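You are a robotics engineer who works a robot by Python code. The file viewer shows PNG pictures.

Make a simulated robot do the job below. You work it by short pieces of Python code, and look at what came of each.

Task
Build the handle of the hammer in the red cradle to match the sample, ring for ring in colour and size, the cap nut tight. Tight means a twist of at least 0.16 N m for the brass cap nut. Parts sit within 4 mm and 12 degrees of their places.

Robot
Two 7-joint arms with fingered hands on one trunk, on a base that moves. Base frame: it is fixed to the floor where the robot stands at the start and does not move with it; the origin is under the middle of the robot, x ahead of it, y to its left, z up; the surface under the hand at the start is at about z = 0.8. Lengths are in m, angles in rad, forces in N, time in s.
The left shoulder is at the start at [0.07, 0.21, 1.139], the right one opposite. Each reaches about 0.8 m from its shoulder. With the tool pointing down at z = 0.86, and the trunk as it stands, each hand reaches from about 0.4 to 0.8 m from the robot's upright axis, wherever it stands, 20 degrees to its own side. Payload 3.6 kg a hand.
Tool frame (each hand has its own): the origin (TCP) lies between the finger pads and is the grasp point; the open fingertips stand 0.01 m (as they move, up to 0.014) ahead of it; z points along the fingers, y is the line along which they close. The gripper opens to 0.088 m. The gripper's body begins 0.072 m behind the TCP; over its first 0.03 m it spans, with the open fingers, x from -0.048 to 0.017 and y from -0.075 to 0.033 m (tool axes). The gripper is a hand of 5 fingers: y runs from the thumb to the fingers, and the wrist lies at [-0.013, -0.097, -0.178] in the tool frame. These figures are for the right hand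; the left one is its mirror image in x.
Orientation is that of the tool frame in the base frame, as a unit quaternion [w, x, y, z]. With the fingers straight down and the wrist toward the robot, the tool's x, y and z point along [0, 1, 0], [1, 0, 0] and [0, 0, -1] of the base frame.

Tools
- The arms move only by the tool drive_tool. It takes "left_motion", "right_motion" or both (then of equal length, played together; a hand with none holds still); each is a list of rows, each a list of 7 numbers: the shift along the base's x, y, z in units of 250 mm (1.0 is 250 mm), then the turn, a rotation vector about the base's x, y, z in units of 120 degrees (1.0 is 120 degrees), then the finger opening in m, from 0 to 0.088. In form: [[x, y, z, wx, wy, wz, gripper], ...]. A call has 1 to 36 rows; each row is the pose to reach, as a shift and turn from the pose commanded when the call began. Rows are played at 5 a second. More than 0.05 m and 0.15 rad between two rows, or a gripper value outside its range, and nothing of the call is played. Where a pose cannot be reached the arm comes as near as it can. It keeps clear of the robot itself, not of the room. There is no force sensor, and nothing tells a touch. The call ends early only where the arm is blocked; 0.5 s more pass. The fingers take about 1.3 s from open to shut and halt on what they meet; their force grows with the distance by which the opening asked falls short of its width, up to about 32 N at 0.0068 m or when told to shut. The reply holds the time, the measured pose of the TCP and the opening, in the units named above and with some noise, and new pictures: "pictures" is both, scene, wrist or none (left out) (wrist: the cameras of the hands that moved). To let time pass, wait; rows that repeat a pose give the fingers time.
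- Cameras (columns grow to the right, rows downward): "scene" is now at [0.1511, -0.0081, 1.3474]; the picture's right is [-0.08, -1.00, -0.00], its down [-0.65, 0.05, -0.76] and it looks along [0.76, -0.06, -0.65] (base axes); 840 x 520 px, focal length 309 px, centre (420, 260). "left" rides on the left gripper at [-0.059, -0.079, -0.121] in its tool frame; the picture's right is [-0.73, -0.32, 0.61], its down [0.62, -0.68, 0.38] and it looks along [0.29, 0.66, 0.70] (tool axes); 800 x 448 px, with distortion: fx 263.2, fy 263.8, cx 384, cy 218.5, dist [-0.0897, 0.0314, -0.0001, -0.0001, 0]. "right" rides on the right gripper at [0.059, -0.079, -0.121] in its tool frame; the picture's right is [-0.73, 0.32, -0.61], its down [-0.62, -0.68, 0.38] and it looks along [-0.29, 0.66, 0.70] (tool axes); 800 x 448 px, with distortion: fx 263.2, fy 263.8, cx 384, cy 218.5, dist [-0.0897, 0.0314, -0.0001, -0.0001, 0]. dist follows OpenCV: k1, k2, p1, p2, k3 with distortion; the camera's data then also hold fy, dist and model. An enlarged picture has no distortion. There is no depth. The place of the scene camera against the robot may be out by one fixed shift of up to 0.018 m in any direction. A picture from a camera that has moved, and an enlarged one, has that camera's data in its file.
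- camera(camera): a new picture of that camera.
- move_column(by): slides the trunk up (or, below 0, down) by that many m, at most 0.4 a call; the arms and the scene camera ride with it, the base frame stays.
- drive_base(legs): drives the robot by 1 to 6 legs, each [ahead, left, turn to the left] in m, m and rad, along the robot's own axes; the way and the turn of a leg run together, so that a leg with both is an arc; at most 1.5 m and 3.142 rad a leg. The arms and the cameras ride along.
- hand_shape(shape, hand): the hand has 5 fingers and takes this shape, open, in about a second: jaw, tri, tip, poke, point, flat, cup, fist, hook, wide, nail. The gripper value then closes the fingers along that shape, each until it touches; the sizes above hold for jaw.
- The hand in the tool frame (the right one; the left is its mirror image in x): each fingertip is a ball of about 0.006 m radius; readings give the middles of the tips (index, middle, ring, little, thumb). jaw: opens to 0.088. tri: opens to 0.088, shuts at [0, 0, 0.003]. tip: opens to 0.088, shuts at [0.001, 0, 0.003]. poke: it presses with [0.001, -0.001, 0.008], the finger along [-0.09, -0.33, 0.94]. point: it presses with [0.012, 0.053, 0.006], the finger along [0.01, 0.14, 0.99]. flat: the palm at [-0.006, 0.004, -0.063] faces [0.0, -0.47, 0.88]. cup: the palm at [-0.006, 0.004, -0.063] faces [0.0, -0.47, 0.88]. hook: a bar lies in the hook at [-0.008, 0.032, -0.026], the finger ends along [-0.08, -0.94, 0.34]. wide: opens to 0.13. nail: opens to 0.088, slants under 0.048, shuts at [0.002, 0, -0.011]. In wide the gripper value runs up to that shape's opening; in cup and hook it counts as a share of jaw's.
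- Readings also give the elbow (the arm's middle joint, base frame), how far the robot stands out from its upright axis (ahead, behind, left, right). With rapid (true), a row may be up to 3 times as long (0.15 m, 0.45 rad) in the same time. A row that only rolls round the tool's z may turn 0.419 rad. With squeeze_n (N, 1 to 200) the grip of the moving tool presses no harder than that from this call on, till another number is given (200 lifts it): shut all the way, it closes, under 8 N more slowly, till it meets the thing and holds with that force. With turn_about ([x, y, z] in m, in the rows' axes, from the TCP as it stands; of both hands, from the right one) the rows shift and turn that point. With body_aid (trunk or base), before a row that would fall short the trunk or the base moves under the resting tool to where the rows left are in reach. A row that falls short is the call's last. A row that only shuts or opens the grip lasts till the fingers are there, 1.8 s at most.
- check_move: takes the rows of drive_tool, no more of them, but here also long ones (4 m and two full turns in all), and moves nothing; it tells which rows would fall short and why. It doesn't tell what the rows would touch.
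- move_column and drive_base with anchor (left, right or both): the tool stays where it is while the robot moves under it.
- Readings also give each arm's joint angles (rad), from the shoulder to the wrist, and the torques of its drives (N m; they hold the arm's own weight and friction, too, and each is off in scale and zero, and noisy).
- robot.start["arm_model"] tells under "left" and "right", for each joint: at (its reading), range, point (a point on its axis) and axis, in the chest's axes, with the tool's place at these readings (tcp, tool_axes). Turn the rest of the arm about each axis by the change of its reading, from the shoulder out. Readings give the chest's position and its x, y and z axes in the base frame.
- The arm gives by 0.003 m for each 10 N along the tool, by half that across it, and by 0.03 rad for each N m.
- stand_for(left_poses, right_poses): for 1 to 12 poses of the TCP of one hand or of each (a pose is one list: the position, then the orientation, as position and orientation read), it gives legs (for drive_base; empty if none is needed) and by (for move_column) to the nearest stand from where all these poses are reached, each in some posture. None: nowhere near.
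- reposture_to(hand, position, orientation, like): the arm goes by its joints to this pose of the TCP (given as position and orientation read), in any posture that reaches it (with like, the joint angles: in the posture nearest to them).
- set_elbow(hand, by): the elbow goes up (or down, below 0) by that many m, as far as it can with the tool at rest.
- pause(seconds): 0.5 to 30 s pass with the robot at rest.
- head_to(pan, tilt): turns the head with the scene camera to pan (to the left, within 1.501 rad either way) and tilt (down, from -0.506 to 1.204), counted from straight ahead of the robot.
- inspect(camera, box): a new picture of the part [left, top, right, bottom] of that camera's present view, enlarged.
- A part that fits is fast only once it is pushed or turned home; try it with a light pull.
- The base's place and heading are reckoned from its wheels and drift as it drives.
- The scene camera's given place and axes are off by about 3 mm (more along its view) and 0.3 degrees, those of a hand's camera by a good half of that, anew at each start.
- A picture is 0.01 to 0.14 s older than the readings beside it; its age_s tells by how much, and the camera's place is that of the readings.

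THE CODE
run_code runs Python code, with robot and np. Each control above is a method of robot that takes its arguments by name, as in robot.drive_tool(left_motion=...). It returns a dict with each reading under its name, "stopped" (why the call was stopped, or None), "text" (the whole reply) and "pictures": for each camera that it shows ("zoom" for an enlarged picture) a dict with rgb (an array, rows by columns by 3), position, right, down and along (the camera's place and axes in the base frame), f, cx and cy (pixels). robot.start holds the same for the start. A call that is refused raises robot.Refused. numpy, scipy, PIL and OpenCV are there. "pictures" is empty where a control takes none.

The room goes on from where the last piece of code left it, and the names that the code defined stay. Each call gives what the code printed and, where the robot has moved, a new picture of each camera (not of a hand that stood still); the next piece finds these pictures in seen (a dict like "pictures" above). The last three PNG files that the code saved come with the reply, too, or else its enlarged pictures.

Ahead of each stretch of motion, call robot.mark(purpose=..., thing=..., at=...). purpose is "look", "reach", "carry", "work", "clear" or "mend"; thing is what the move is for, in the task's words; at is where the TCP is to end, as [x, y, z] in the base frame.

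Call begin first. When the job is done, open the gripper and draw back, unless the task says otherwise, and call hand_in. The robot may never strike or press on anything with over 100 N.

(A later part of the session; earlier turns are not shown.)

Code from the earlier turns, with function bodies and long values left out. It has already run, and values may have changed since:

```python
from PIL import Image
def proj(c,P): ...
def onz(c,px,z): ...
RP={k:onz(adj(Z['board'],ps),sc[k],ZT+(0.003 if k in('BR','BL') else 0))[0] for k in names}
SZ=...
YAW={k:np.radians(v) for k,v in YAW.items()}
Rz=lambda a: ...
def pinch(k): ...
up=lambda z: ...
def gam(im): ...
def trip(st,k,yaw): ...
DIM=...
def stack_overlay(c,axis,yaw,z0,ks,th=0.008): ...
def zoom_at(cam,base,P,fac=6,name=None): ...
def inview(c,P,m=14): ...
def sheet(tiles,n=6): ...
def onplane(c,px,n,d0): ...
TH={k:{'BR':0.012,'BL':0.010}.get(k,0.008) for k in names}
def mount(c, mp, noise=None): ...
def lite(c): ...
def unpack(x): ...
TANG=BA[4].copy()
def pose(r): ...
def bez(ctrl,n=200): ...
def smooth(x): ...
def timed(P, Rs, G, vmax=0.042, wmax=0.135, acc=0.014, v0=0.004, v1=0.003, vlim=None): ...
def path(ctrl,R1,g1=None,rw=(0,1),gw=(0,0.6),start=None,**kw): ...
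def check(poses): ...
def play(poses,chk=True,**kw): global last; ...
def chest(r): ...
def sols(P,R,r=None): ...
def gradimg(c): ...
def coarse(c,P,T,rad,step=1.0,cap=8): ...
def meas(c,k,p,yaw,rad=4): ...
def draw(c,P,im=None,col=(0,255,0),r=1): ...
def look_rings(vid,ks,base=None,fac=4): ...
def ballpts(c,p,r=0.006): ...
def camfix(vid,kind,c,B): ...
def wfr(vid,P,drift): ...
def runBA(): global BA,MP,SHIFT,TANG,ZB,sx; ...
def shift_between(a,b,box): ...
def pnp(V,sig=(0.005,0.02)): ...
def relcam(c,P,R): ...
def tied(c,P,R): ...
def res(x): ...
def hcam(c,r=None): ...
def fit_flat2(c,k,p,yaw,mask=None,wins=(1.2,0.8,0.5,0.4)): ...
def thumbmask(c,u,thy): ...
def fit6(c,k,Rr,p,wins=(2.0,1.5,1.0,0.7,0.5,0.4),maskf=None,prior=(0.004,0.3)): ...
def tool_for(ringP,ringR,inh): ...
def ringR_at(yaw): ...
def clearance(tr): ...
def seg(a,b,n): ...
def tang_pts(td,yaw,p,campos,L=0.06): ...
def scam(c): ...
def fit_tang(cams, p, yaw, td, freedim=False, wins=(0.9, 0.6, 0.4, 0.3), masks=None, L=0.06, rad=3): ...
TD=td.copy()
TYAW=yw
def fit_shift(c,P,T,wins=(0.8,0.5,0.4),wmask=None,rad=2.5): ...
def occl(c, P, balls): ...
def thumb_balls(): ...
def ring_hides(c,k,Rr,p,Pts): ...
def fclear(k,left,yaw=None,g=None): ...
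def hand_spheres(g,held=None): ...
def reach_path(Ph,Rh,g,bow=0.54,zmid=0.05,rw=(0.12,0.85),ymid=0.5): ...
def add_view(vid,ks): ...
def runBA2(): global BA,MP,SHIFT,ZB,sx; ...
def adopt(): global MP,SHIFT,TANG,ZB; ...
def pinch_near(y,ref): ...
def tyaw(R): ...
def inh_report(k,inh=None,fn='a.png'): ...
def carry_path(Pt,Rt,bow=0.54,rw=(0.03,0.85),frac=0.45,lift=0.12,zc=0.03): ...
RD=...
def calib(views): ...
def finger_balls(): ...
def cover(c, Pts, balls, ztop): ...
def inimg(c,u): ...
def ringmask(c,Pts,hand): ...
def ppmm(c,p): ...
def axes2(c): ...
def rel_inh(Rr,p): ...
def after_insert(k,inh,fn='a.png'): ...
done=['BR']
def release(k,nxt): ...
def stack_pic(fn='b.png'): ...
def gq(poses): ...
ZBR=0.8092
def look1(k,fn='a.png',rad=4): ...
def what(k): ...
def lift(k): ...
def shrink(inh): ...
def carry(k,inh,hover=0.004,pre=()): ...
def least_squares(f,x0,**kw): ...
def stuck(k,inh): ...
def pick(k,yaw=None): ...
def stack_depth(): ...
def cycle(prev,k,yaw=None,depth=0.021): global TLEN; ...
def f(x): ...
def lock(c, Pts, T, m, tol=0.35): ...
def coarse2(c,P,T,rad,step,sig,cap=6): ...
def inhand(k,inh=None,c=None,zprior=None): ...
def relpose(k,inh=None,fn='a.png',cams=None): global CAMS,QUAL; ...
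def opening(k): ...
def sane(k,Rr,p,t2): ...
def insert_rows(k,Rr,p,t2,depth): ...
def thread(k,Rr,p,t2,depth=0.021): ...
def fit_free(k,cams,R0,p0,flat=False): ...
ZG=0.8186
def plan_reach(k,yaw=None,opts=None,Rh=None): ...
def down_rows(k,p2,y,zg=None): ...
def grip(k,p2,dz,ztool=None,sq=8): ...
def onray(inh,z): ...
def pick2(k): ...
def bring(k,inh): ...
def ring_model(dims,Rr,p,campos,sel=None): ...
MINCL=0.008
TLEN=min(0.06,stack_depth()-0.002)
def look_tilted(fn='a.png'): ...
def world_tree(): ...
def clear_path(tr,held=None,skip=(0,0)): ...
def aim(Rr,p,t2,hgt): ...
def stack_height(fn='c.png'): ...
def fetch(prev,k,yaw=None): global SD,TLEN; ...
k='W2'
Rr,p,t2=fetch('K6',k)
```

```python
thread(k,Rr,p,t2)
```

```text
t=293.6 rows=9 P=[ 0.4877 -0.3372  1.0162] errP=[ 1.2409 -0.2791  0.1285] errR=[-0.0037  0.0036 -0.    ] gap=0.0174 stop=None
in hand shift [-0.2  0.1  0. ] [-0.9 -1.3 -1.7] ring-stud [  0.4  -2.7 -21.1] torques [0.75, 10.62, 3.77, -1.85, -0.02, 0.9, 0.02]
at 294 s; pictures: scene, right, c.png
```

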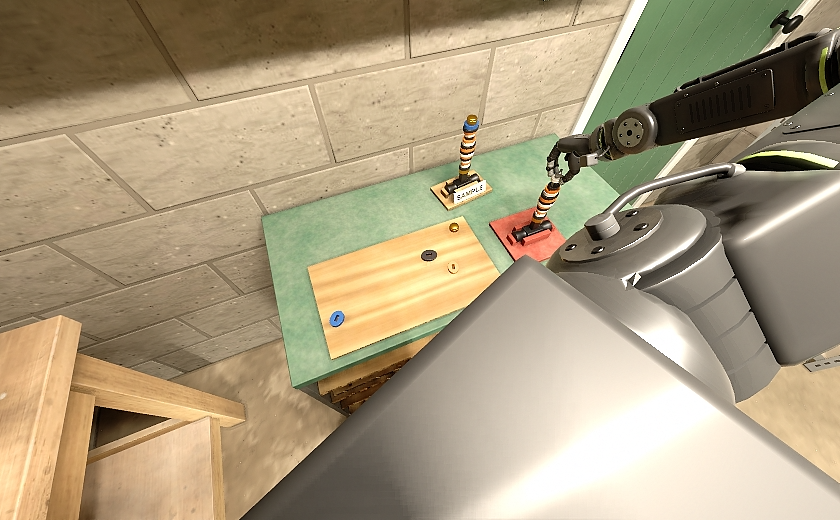

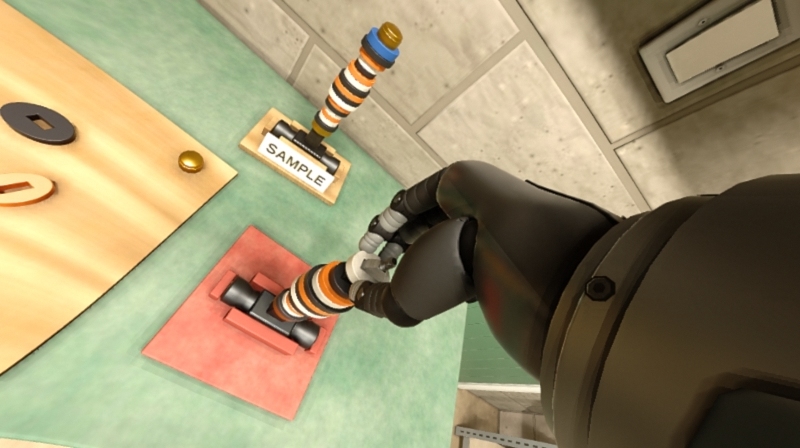

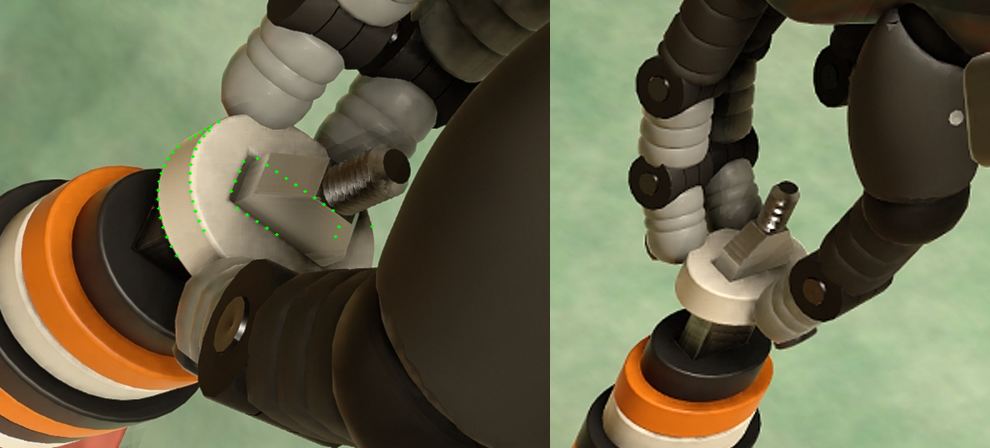

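```python
bs=scam(robot.camera(camera='scene')['pictures']['scene']); offs={}
for j in ('BL','K2','O5'):
    c_=scam(zoom_at('scene',bs,RP[j],7)); p0=np.r_[RP[j][:2],ZBR+TH[j]]
    if j!='BL': c_['position']=c_['position']-offs['BL']
    Pm,T,sel,kind=ring_model(RD[SZ[j]],Rz(YAW[j]),p0,c_['position']); d=fit_shift(c_,Pm,T,rad=6)[0]; offs[j]=d
    if j!='BL':
        pp,yy=fit_flat2(c_,j,onz(c_,proj(c_,p0+d)[0],p0[2])[0],YAW[j]); print(j,(pp-p0)*1000,np.degrees(yy-YAW[j])); RP[j]=np.r_[pp[:2],RP[j][2]]; YAW[j]=yy
k='O5'; carry.__defaults__=(0.0075,()); Rr,p,t2=fetch('W2',k)
```

```text
K2 [-0.0236  0.2698  0.    ] 0.5004318072693124
O5 [-2.2085  2.5398  0.    ] 0.23556392886146393
t=295.3 rows=1 P=[ 0.4879 -0.3368  1.0163] errP=[1.4409 0.1209 0.2285] errR=[-0.0024  0.002  -0.    ] gap=0.0423 stop=None
stack top below stud: nominal 34.0 seen 35.1 side 0.12
{} 15 {'tang': 0.013, 'sample': 0.1504} every row is in reach
t=299.1 rows=15 P=[ 0.5279 -0.102   0.8366] errP=[-2.587   3.6188  1.2017] errR=[-0.0033  0.0031  0.0018] gap=0.0424 stop=None
[0.927, 1.44, -1.869, 1.674, 2.625, -0.302, -1.724]
O5 seen-map [-0.3  1.9] dz by size -0.07 dyaw 0.2 score 8.0 fit 0.048 in tool [-2.8 -0.1 19.4]
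t=300.4 rows=4 P=[ 0.5313 -0.1017  0.8182] errP=[0.0352 2.9207 0.4807] errR=[-0.0033  0.0031 -0.0013] gap=0.0426 stop=None
[6.32, 8.56, 3.01, 0.74, 0.14, 0.05, 0.01]
O5 seen-map [-1.1  1.6] dz by size 0.12 dyaw 0.7 score 8.0 fit 0.021 in tool [ 0.3 -3.   1. ]
settle [ 0.2 -1.9  0. ]
t=303.3 rows=2 P=[ 0.5305 -0.1051  0.8176] errP=[ 0.423   0.9994 -0.1278] errR=[-0.0033  0.0031 -0.0013] gap=0.0206 stop=None
[7.01, 8.13, 3.03, 0.07, 0.17, 0.15, -0.05] [[0.0078, 0.0155, 0.0033], [-0.0073, 0.0166, 0.0031], [-0.0212, -0.0055, -0.0539], [-0.0312, -0.0044, -0.0589], [-0.0001, -0.0181, 0.0031]]
O5 in tool [-0.23  0.62  1.9 ] rot [-0.9 -0.8  0.1] fit 1.0 gap 0.0206
tip centres from the ring edge [2.9 3.7 5.2]
t=308.5 rows=19 P=[ 0.4868 -0.3365  1.0514] errP=[ 1.5586  1.8415 -1.2077] errR=[-0.004   0.0047 -0.0001] gap=0.0206 stop=None
{} {'tang': 0.0216, 'sample': 0.16} [0.606, 2.161, -1.407, 1.85, 2.169, -0.182, -0.253]
O5: ring-stud (along,across,up) [ 1.5  -0.24 15.16] rot [ 0.8 -0.4 -0.9] | in tool [-0.5  0.3  1.4] moved from hand-only [-0.4  0.3  0.7] [1.5 0.4 0.7] lock [1.0, 0.8, 0.94, 0.96] tang-map [ 0.6  0.2 -0.5]
at 308 s; pictures: scene, right, s.png, a.png, b.png
```

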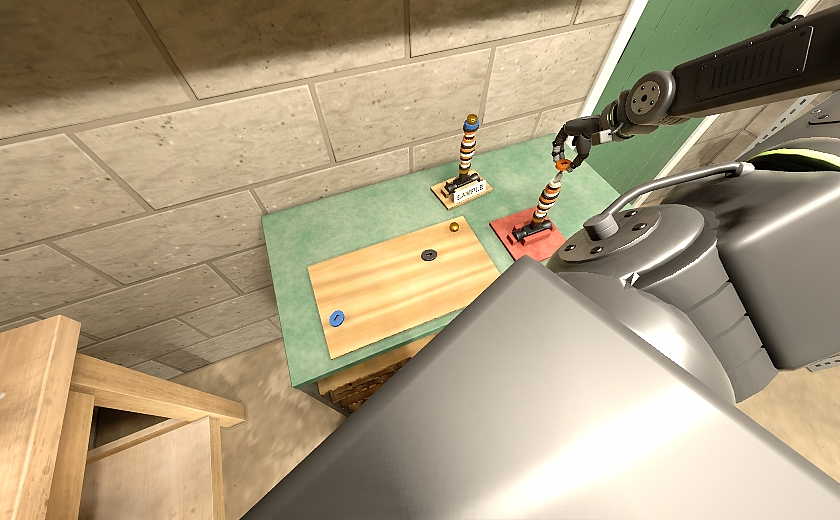

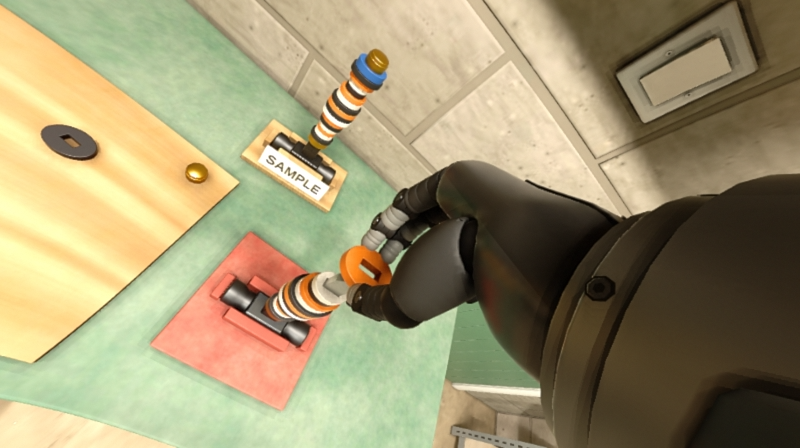

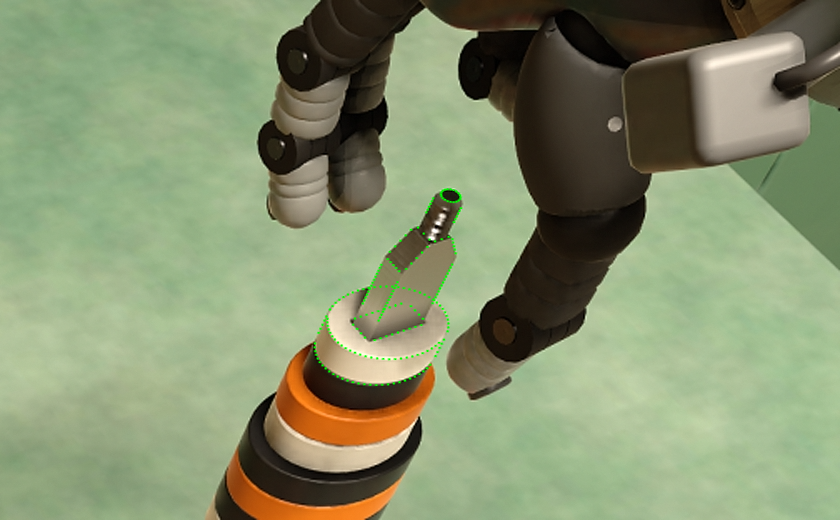

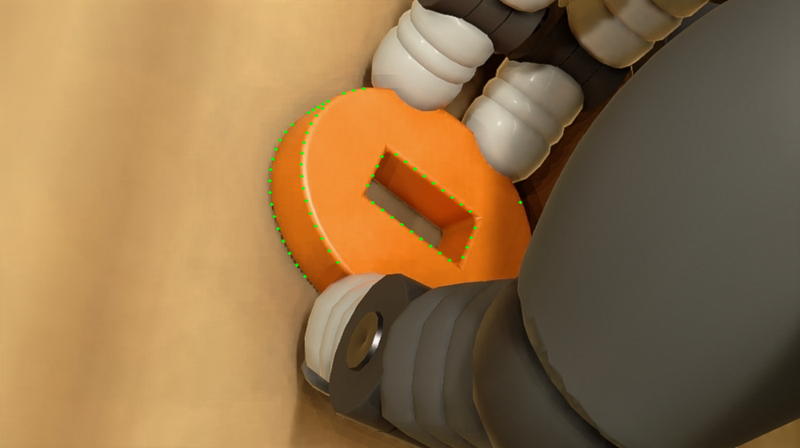

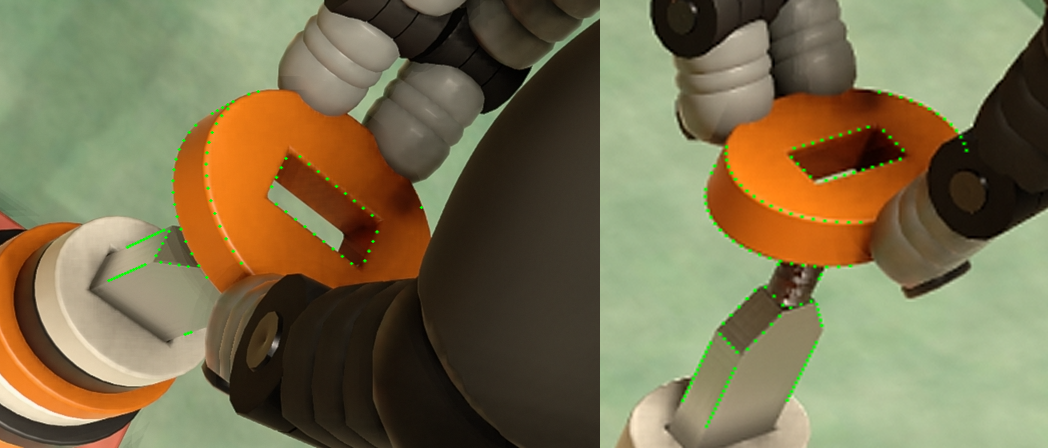

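```python
import inspect as _i
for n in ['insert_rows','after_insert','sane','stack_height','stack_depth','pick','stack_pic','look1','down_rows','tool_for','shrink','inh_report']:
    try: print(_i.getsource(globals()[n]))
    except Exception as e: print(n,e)
Rr,p=thread(k,Rr,p,t2)
```

```text
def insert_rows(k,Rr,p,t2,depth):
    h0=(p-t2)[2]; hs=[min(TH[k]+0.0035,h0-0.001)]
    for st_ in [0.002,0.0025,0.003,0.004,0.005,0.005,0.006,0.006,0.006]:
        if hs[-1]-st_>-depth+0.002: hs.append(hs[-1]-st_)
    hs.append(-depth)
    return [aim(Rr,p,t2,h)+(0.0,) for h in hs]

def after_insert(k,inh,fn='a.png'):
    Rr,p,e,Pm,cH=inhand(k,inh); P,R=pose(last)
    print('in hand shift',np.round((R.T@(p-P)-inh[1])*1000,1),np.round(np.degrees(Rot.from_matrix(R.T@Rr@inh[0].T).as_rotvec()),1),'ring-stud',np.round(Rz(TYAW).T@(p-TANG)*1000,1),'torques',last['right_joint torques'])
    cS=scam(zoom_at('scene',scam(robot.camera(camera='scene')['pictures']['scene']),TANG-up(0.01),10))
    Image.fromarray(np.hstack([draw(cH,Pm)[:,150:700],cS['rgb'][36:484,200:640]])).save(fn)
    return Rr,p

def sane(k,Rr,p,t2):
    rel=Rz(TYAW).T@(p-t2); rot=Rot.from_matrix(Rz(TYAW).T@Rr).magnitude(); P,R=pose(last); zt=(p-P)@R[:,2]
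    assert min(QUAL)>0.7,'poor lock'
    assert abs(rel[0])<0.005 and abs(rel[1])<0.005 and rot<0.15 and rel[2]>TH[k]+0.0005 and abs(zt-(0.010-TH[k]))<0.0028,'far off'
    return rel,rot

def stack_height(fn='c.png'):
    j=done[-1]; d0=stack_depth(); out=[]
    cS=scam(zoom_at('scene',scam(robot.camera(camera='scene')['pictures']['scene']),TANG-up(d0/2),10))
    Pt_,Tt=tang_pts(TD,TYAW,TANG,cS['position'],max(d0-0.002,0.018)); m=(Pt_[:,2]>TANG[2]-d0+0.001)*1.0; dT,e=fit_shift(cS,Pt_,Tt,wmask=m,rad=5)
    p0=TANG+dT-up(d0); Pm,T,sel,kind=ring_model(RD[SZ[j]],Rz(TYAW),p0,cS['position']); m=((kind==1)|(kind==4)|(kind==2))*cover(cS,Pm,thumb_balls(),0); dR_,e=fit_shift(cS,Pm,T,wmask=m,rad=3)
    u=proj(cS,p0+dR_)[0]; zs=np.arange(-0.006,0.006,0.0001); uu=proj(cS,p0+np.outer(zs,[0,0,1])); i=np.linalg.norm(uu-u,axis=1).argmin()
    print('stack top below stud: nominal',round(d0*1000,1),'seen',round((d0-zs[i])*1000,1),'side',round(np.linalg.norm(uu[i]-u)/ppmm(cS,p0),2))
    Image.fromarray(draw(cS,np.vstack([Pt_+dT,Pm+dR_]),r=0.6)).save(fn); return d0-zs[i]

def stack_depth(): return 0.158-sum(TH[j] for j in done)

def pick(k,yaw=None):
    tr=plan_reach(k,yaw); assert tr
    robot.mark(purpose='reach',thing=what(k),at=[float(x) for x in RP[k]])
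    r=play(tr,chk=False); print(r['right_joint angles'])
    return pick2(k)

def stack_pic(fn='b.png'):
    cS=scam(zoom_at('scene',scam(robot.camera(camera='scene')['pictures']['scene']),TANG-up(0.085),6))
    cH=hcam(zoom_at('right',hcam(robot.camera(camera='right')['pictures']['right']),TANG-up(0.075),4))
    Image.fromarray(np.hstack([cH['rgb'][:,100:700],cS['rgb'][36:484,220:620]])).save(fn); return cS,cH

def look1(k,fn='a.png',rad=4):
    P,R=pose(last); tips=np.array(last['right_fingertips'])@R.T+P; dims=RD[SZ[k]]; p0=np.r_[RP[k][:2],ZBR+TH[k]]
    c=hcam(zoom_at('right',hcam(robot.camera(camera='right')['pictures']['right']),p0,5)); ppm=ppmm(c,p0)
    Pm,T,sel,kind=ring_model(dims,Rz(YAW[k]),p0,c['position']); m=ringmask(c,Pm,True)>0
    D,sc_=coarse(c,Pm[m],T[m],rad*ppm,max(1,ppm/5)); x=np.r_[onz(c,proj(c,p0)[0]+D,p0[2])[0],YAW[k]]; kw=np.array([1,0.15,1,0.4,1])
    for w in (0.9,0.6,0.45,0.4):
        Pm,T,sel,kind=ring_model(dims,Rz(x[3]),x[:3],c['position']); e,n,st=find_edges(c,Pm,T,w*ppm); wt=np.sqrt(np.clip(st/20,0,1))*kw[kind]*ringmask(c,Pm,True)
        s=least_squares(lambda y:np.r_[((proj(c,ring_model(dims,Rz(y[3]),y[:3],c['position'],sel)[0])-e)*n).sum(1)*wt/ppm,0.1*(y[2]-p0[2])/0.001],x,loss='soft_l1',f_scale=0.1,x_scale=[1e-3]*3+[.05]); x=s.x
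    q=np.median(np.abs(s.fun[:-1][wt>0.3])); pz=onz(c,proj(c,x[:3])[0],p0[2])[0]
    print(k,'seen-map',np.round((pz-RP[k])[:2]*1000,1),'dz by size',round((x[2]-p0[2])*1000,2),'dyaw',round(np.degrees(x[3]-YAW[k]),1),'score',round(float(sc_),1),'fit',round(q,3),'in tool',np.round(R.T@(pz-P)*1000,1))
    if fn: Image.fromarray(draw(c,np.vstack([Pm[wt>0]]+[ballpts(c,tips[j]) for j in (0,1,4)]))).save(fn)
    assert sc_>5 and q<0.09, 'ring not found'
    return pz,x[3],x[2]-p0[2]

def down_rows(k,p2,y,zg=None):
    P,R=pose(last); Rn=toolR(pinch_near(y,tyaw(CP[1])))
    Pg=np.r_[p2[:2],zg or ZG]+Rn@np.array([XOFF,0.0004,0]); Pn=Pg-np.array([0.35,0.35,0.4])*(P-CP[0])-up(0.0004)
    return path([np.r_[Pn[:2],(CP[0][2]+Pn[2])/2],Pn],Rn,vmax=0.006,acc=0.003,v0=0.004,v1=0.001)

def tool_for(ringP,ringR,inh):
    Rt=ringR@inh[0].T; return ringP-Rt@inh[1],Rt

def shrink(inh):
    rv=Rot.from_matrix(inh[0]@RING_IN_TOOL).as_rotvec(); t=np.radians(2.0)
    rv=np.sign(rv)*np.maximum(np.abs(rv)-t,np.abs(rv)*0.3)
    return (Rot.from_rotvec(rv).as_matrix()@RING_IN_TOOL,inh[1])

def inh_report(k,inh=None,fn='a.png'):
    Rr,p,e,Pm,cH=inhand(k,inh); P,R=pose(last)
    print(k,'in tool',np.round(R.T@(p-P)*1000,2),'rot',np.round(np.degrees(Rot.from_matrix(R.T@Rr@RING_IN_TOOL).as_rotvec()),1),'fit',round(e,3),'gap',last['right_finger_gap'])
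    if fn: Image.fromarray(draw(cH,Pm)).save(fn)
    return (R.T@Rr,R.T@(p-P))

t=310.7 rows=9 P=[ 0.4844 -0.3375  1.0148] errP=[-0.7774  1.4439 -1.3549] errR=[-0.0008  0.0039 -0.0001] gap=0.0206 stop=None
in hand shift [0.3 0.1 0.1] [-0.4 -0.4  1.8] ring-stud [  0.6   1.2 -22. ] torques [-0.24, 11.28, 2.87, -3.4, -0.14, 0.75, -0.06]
at 311 s; pictures: scene, right, c.png
```

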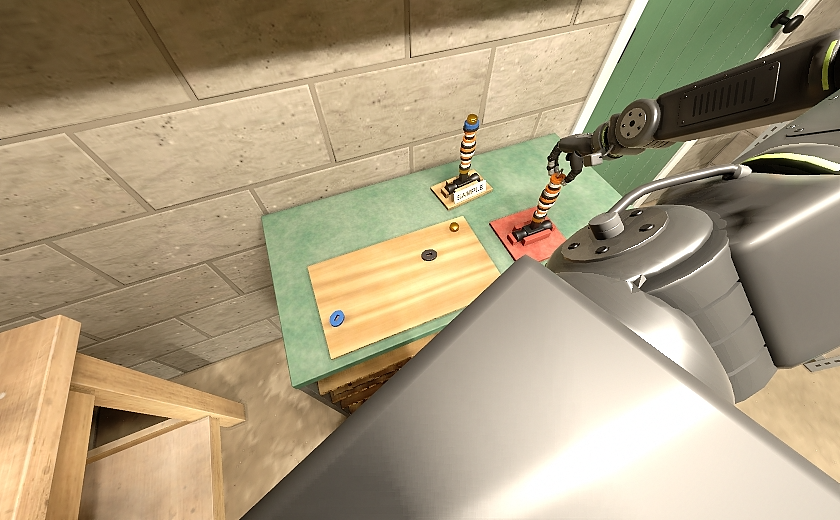

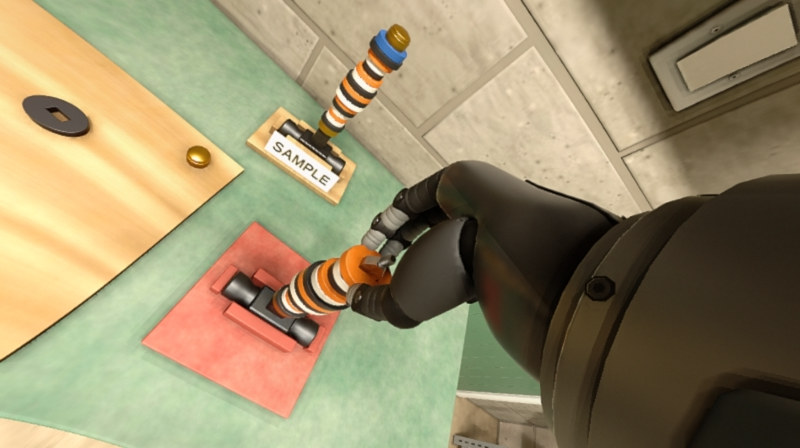

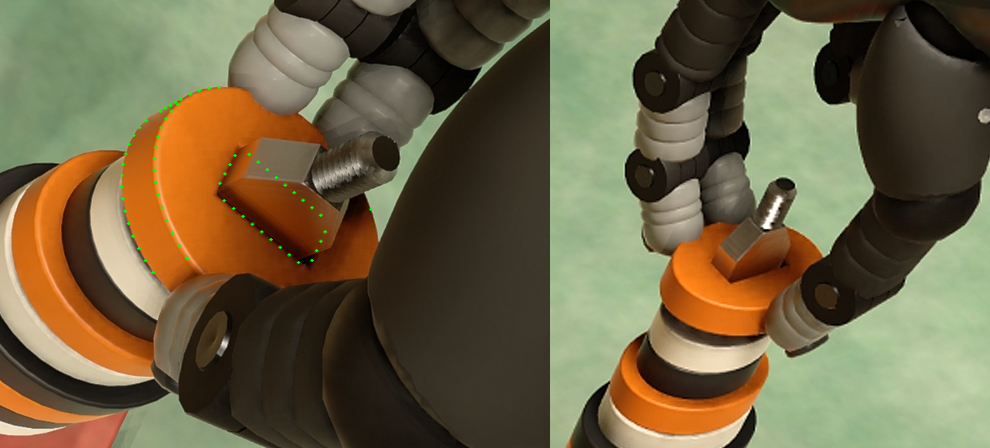

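```python
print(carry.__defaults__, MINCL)
carry.__defaults__=(0.009,())
k='K2'
Rr,p,t2=fetch('O5',k)
```

```text
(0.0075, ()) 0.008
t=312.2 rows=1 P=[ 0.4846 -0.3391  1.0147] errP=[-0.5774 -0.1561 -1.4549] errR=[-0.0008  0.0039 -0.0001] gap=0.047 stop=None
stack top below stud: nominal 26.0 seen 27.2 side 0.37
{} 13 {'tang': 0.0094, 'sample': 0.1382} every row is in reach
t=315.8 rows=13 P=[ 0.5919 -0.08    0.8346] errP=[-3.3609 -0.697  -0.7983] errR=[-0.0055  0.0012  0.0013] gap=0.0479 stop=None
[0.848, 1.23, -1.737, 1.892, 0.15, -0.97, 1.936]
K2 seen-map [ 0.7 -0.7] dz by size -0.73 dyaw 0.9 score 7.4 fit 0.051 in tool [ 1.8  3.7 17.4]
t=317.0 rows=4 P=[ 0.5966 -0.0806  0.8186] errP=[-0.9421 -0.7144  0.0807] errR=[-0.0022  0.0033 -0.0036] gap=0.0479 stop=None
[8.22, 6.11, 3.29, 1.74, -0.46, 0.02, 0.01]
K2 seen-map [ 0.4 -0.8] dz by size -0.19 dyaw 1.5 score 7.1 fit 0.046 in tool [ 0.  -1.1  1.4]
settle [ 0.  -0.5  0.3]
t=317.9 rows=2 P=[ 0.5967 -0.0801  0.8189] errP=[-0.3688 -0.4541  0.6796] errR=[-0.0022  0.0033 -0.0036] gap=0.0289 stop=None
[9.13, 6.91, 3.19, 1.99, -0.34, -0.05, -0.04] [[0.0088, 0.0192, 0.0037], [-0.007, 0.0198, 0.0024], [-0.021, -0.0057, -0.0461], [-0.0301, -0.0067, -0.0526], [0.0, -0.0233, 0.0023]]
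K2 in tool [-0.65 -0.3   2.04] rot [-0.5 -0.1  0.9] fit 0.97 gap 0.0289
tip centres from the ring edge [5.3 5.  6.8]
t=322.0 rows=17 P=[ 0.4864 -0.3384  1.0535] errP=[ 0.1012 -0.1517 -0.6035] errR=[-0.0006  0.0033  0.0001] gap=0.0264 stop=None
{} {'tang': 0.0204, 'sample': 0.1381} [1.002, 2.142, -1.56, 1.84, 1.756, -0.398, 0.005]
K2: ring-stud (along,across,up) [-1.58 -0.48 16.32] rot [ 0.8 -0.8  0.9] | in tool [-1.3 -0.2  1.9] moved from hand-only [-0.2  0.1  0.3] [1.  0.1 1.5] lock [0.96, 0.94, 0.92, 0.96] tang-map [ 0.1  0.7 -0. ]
at 322 s; pictures: scene, right, s.png, a.png, b.png
```

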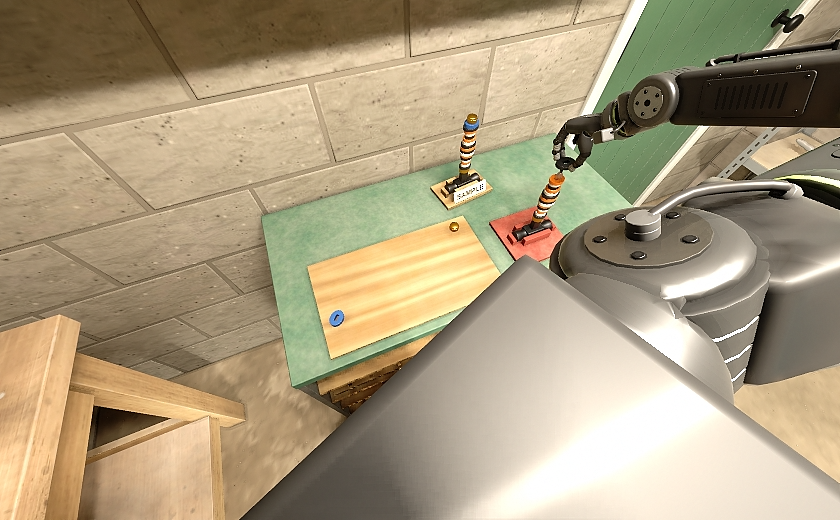

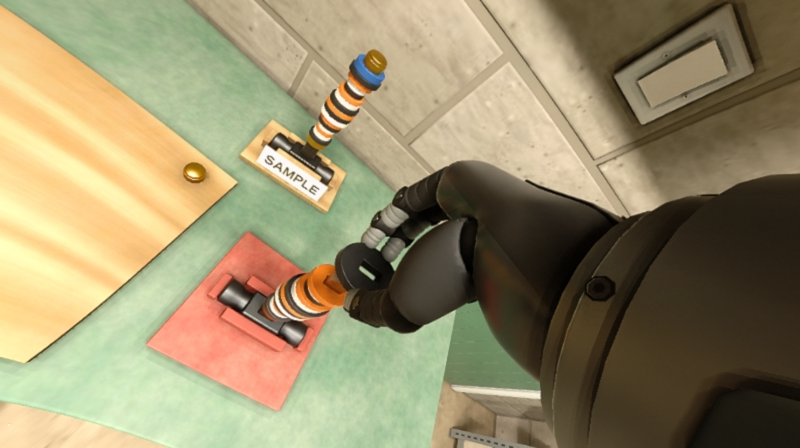

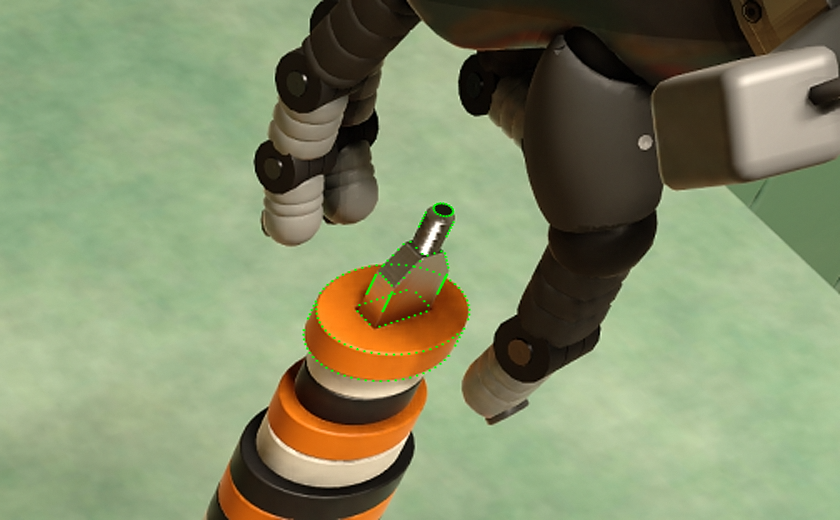

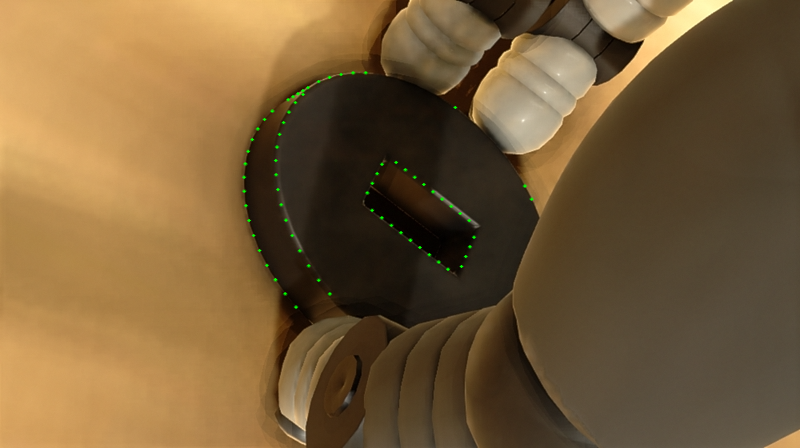

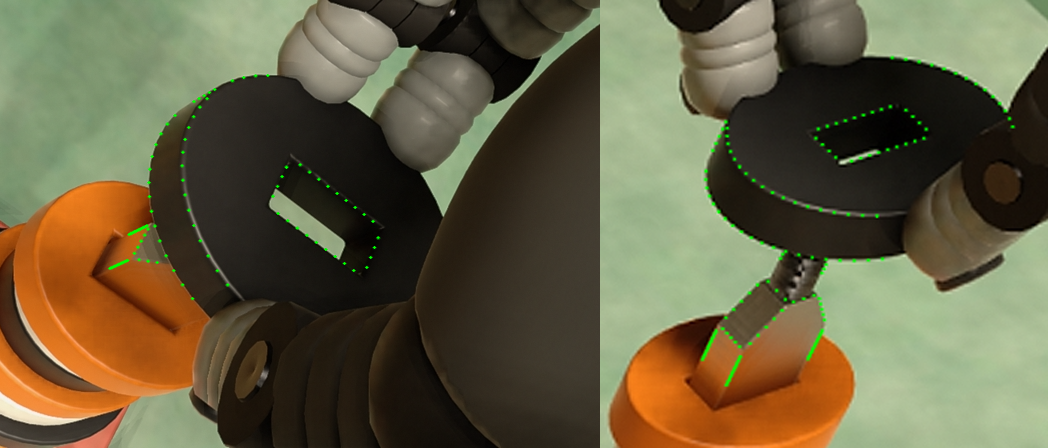

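```python
Rr,p=thread(k,Rr,p,t2,depth=0.0158)
```

```text
t=324.0 rows=8 P=[ 0.4847 -0.336   1.0215] errP=[-1.7024  0.7979 -0.2345] errR=[-0.0001  0.0058  0.0014] gap=0.0263 stop=None
in hand shift [-0.1  0.2 -0. ] [-0.4 -1.5  0.8] ring-stud [  0.9   1.6 -15.7] torques [-0.9, 8.07, 3.65, -1.44, -0.04, 0.62, -0.01]
at 324 s; pictures: scene, right, c.png
```

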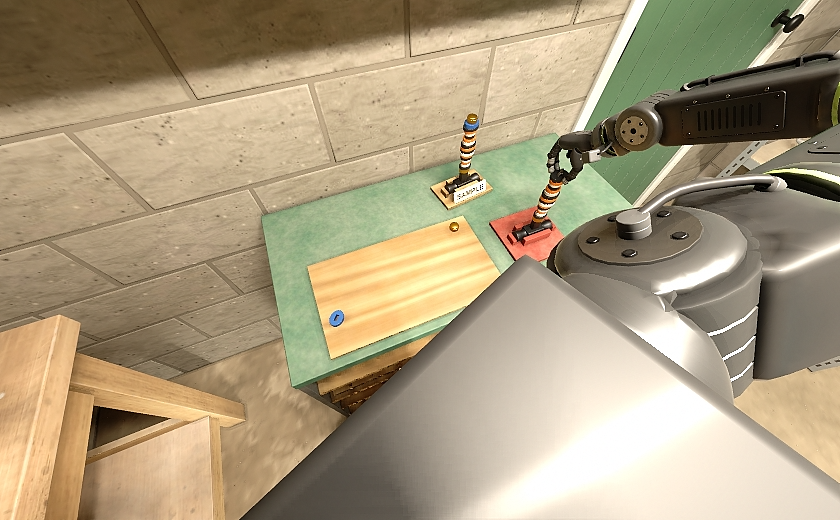

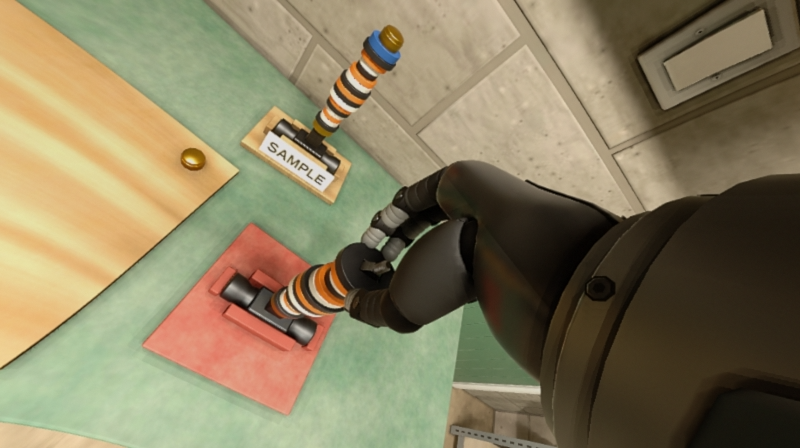

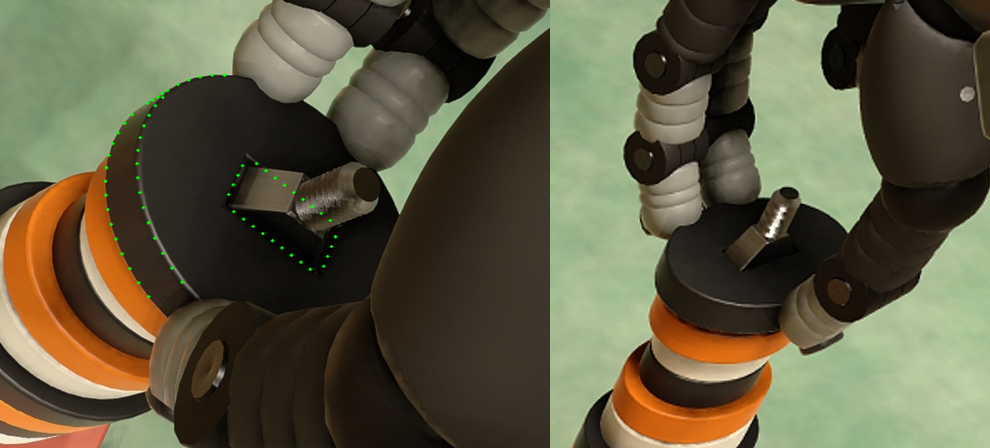

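```python
k='BL'
print(RP[k],np.degrees(YAW[k]),SZ[k],RD[SZ[k]],DIM[SZ[k]],TH[k],opening(k),pinch(k))
release('K2',k); SD=stack_height('s.png')
tr=plan_reach(k)
print(TD)
```

```text
[0.5836 0.1938 0.8184] -57.229545858153564 BL [0.019, 0.015, 0.01, 0.0076, 0.0036, 0.0007] [0.01873, 0.01478, 0.0098, 0.0075, 0.00345] 0.01 0.0451 0.5719523221490331
t=325.7 rows=1 P=[ 0.487  -0.3366  1.0212] errP=[ 0.5976  0.1979 -0.5345] errR=[-0.0001  0.0058  0.0014] gap=0.0456 stop=None
stack top below stud: nominal 18.0 seen 19.6 side 0.08
{} 18 {'tang': 0.005, 'sample': 0.1596} every row is in reach
{'bow': 0.6} 18 {'tang': 0.005, 'sample': 0.1521} every row is in reach
{'bow': 0.66} 18 {'tang': 0.005, 'sample': 0.1437} every row is in reach
{'bow': 0.6, 'zmid': -0.03} 18 {'tang': 0.0049, 'sample': 0.1492} every row is in reach
{'bow': 0.66, 'zmid': -0.06} 18 {'tang': 0.0049, 'sample': 0.1396} every row is in reach
{'bow': 0.5, 'ymid': 0.3, 'zmid': -0.05} 18 {'tang': 0.0049, 'sample': 0.1561} every row is in reach
{'bow': 0.6, 'ymid': 0.3, 'zmid': -0.1} 18 {'tang': 0.0049, 'sample': 0.1413} every row is in reach
{'bow': 0.72, 'ymid': 0.6} 18 {'tang': 0.005, 'sample': 0.1388} every row is in reach
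[0.007  0.0029 0.0094 0.0071 0.0025 0.0029 0.002  0.0012]
at 326 s; pictures: scene, right, s.png
```

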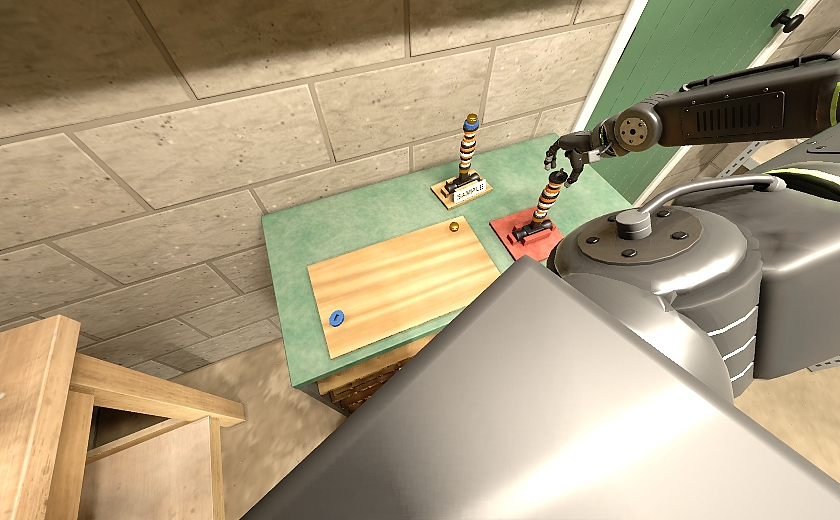

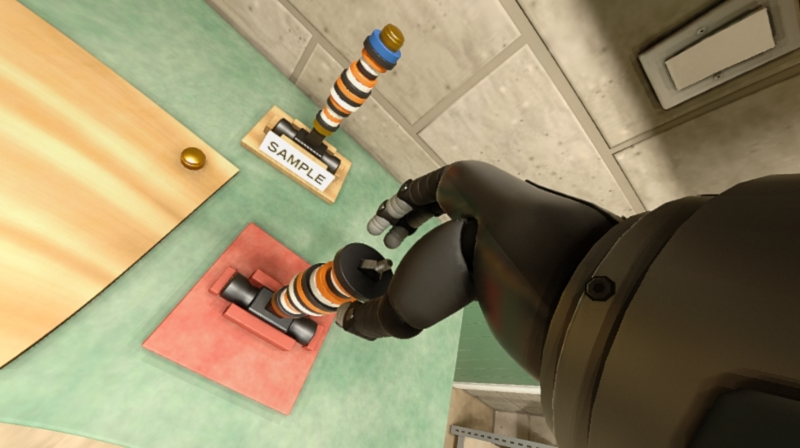

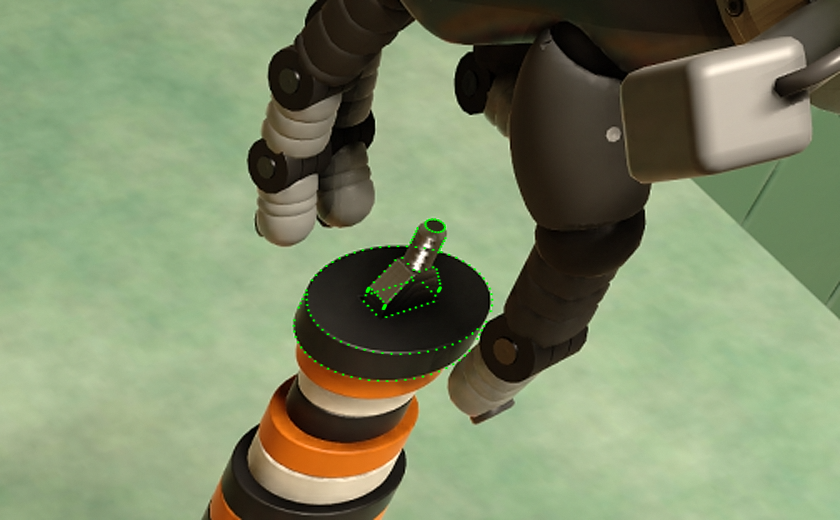

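```python
MINCL=0.004
tr=plan_reach(k); assert tr
robot.mark(purpose='reach',thing=what(k),at=[float(x) for x in RP[k]])
r=play(tr,chk=False); print(r['right_joint angles'])
p2,y,dz=look1(k)
print(what(k), ZG)
```

```text
{} 18 {'tang': 0.005, 'sample': 0.1596} every row is in reach
t=330.6 rows=18 P=[0.5862 0.1949 0.8371] errP=[2.642  1.1471 1.7017] errR=[-0.001  -0.0018 -0.0027] gap=0.0456 stop=None
[0.869, 0.764, -1.691, 1.874, 0.216, -0.827, 1.182]
BL seen-map [0.8 0.5] dz by size 0.27 dyaw 1.0 score 7.7 fit 0.023 in tool [ 0.5 -1.9 17.9]
ring 18, blue end ring 0.8186
at 331 s; pictures: scene, right, a.png
```

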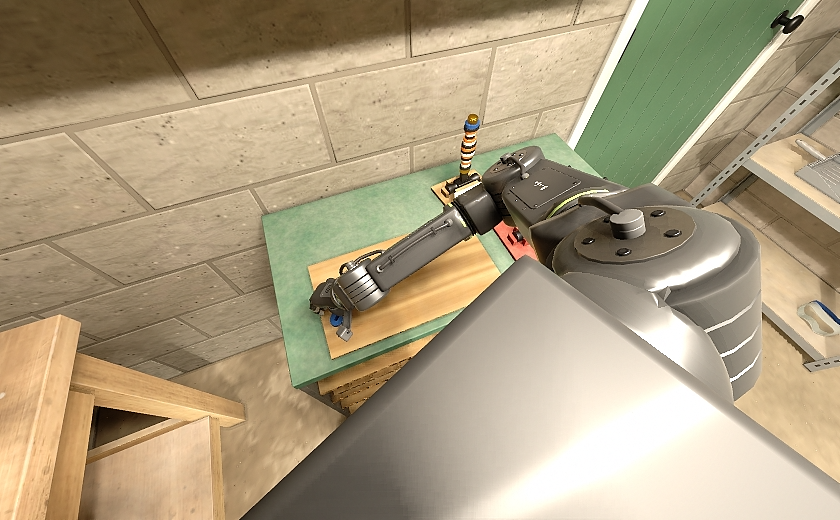

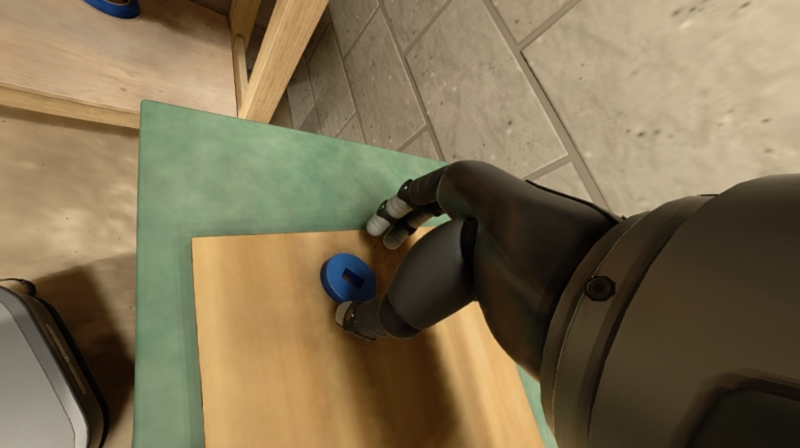

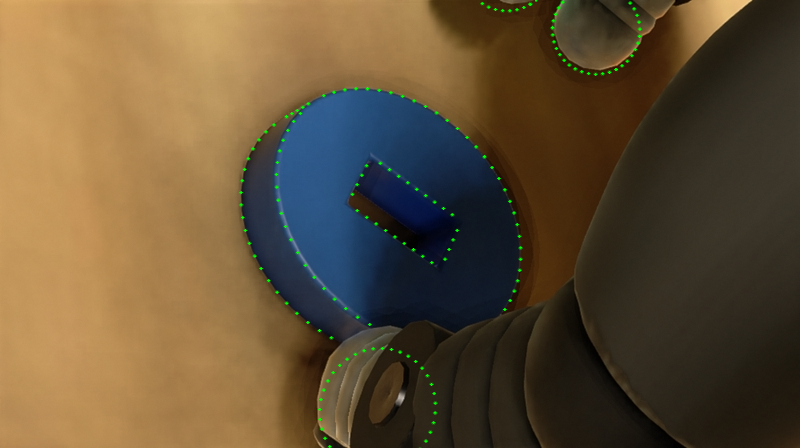

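```python
TLEN=0.0178
carry.__defaults__=(0.016,())
inh=pick2(k)
Rr,p,t2=bring(k,inh)
```

```text
BL seen-map [0.8 0.5] dz by size 0.27 dyaw 0.9 score 7.7 fit 0.026 in tool [ 0.5 -1.9 17.9]
t=332.0 rows=4 P=[0.5835 0.1941 0.8213] errP=[-0.2797  0.0179  2.2807] errR=[ 0.0019  0.0035 -0.0007] gap=0.0456 stop=None
[11.15, 3.02, 3.67, 4.0, -0.39, 0.39, 0.01]
BL seen-map [-0.2  0.2] dz by size 0.56 dyaw 0.6 score 7.5 fit 0.033 in tool [-0.  -0.2  2.1]
settle [-0.   0.1  1.5]
t=333.9 rows=2 P=[0.584  0.193  0.8182] errP=[ 0.133  -1.1231  0.6809] errR=[ 0.0019  0.0035 -0.0007] gap=0.0229 stop=None
[11.78, 2.54, 3.67, 3.84, -0.31, 0.41, -0.02] [[0.0084, 0.015, 0.0049], [-0.0081, 0.0155, 0.003], [-0.021, -0.0057, -0.0515], [-0.0312, -0.0058, -0.0556], [0.0004, -0.021, 0.0018]]
BL in tool [-0.08 -0.74  0.14] rot [-0.7 -1.5 -0.9] fit 0.92 gap 0.0229
tip centres from the ring edge [1.9 1.9 5.8]
t=339.6 rows=22 P=[ 0.4869 -0.3372  1.0597] errP=[ 0.8714  1.0154 -2.6077] errR=[-0.0036  0.0051 -0.0004] gap=0.0216 stop=None
{} {'tang': 0.0292, 'sample': 0.1753} [1.157, 2.155, -1.602, 1.852, 1.658, -0.506, 0.059]
BL: ring-stud (along,across,up) [ 1.16  0.62 25.26] rot [ 1.2  2.1 -0.9] | in tool [ 0.5 -1.2 -0.3] moved from hand-only [-0.6  0.5  1.1] [ 0.5  0.2 -0.2] lock [1.0, 1.0, 1.0, 0.79] tang-map [ 0.5  0.9 -0.5]
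at 340 s; pictures: scene, right, a.png, b.png
```

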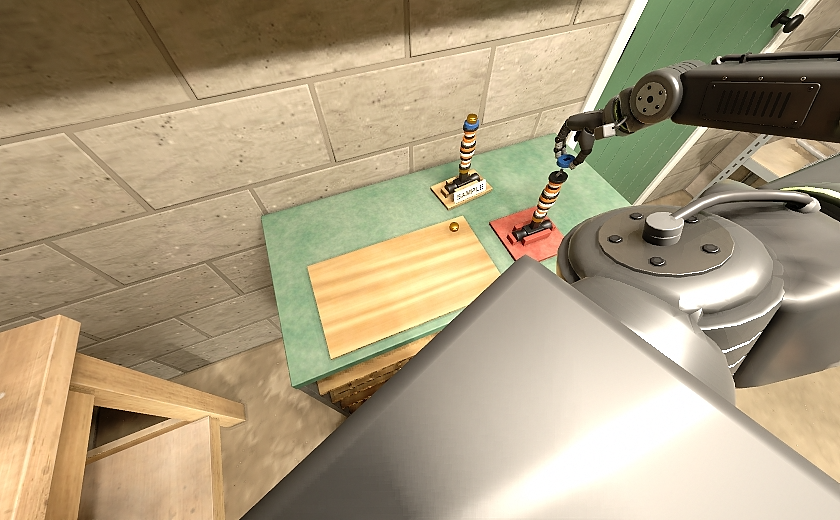

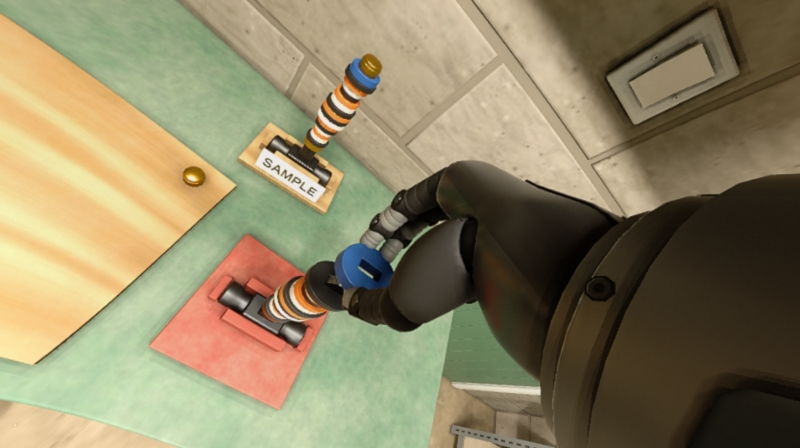

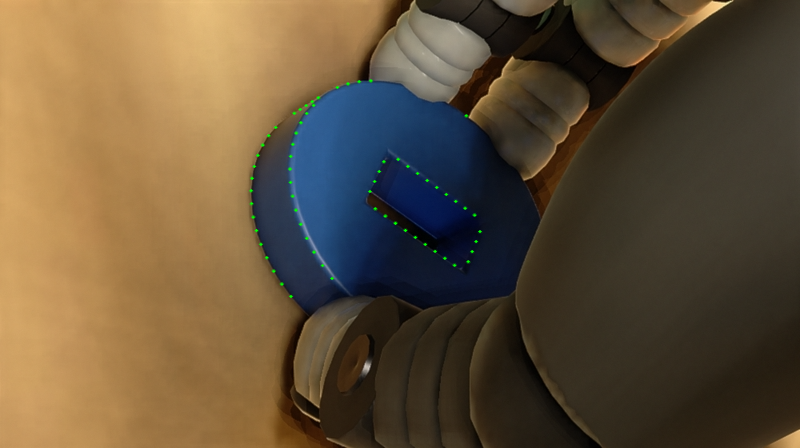

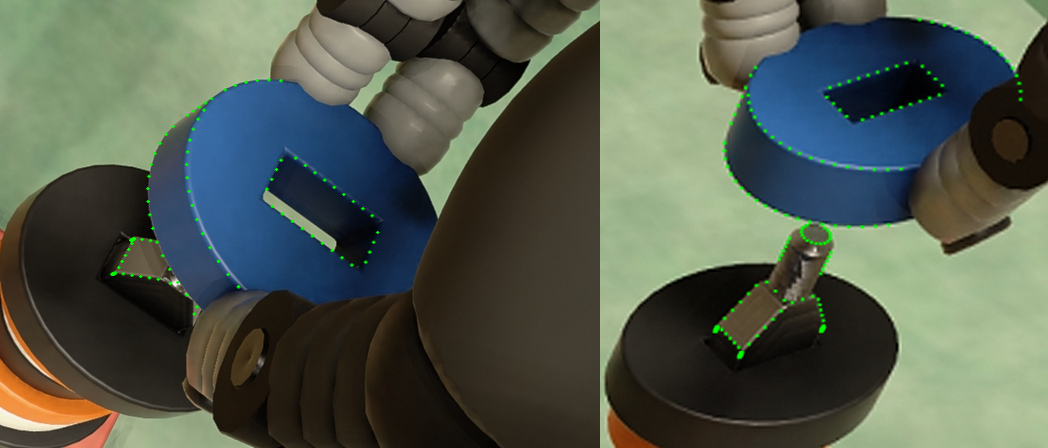

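```python
Rr,p=thread(k,Rr,p,t2,depth=0.007)
```

```text
t=341.6 rows=7 P=[ 0.4886 -0.34    1.0293] errP=[ 1.9016 -0.6778  0.071 ] errR=[-0.0041  0.004   0.0026] gap=0.0226 stop=None
in hand shift [-0.3 -0.   0.1] [-0.4  0.9 -0.7] ring-stud [-0.5 -1.9 -5.8] torques [-0.05, 5.21, 4.75, -0.48, 0.17, 0.98, -0.03]
at 342 s; pictures: scene, right, c.png
```

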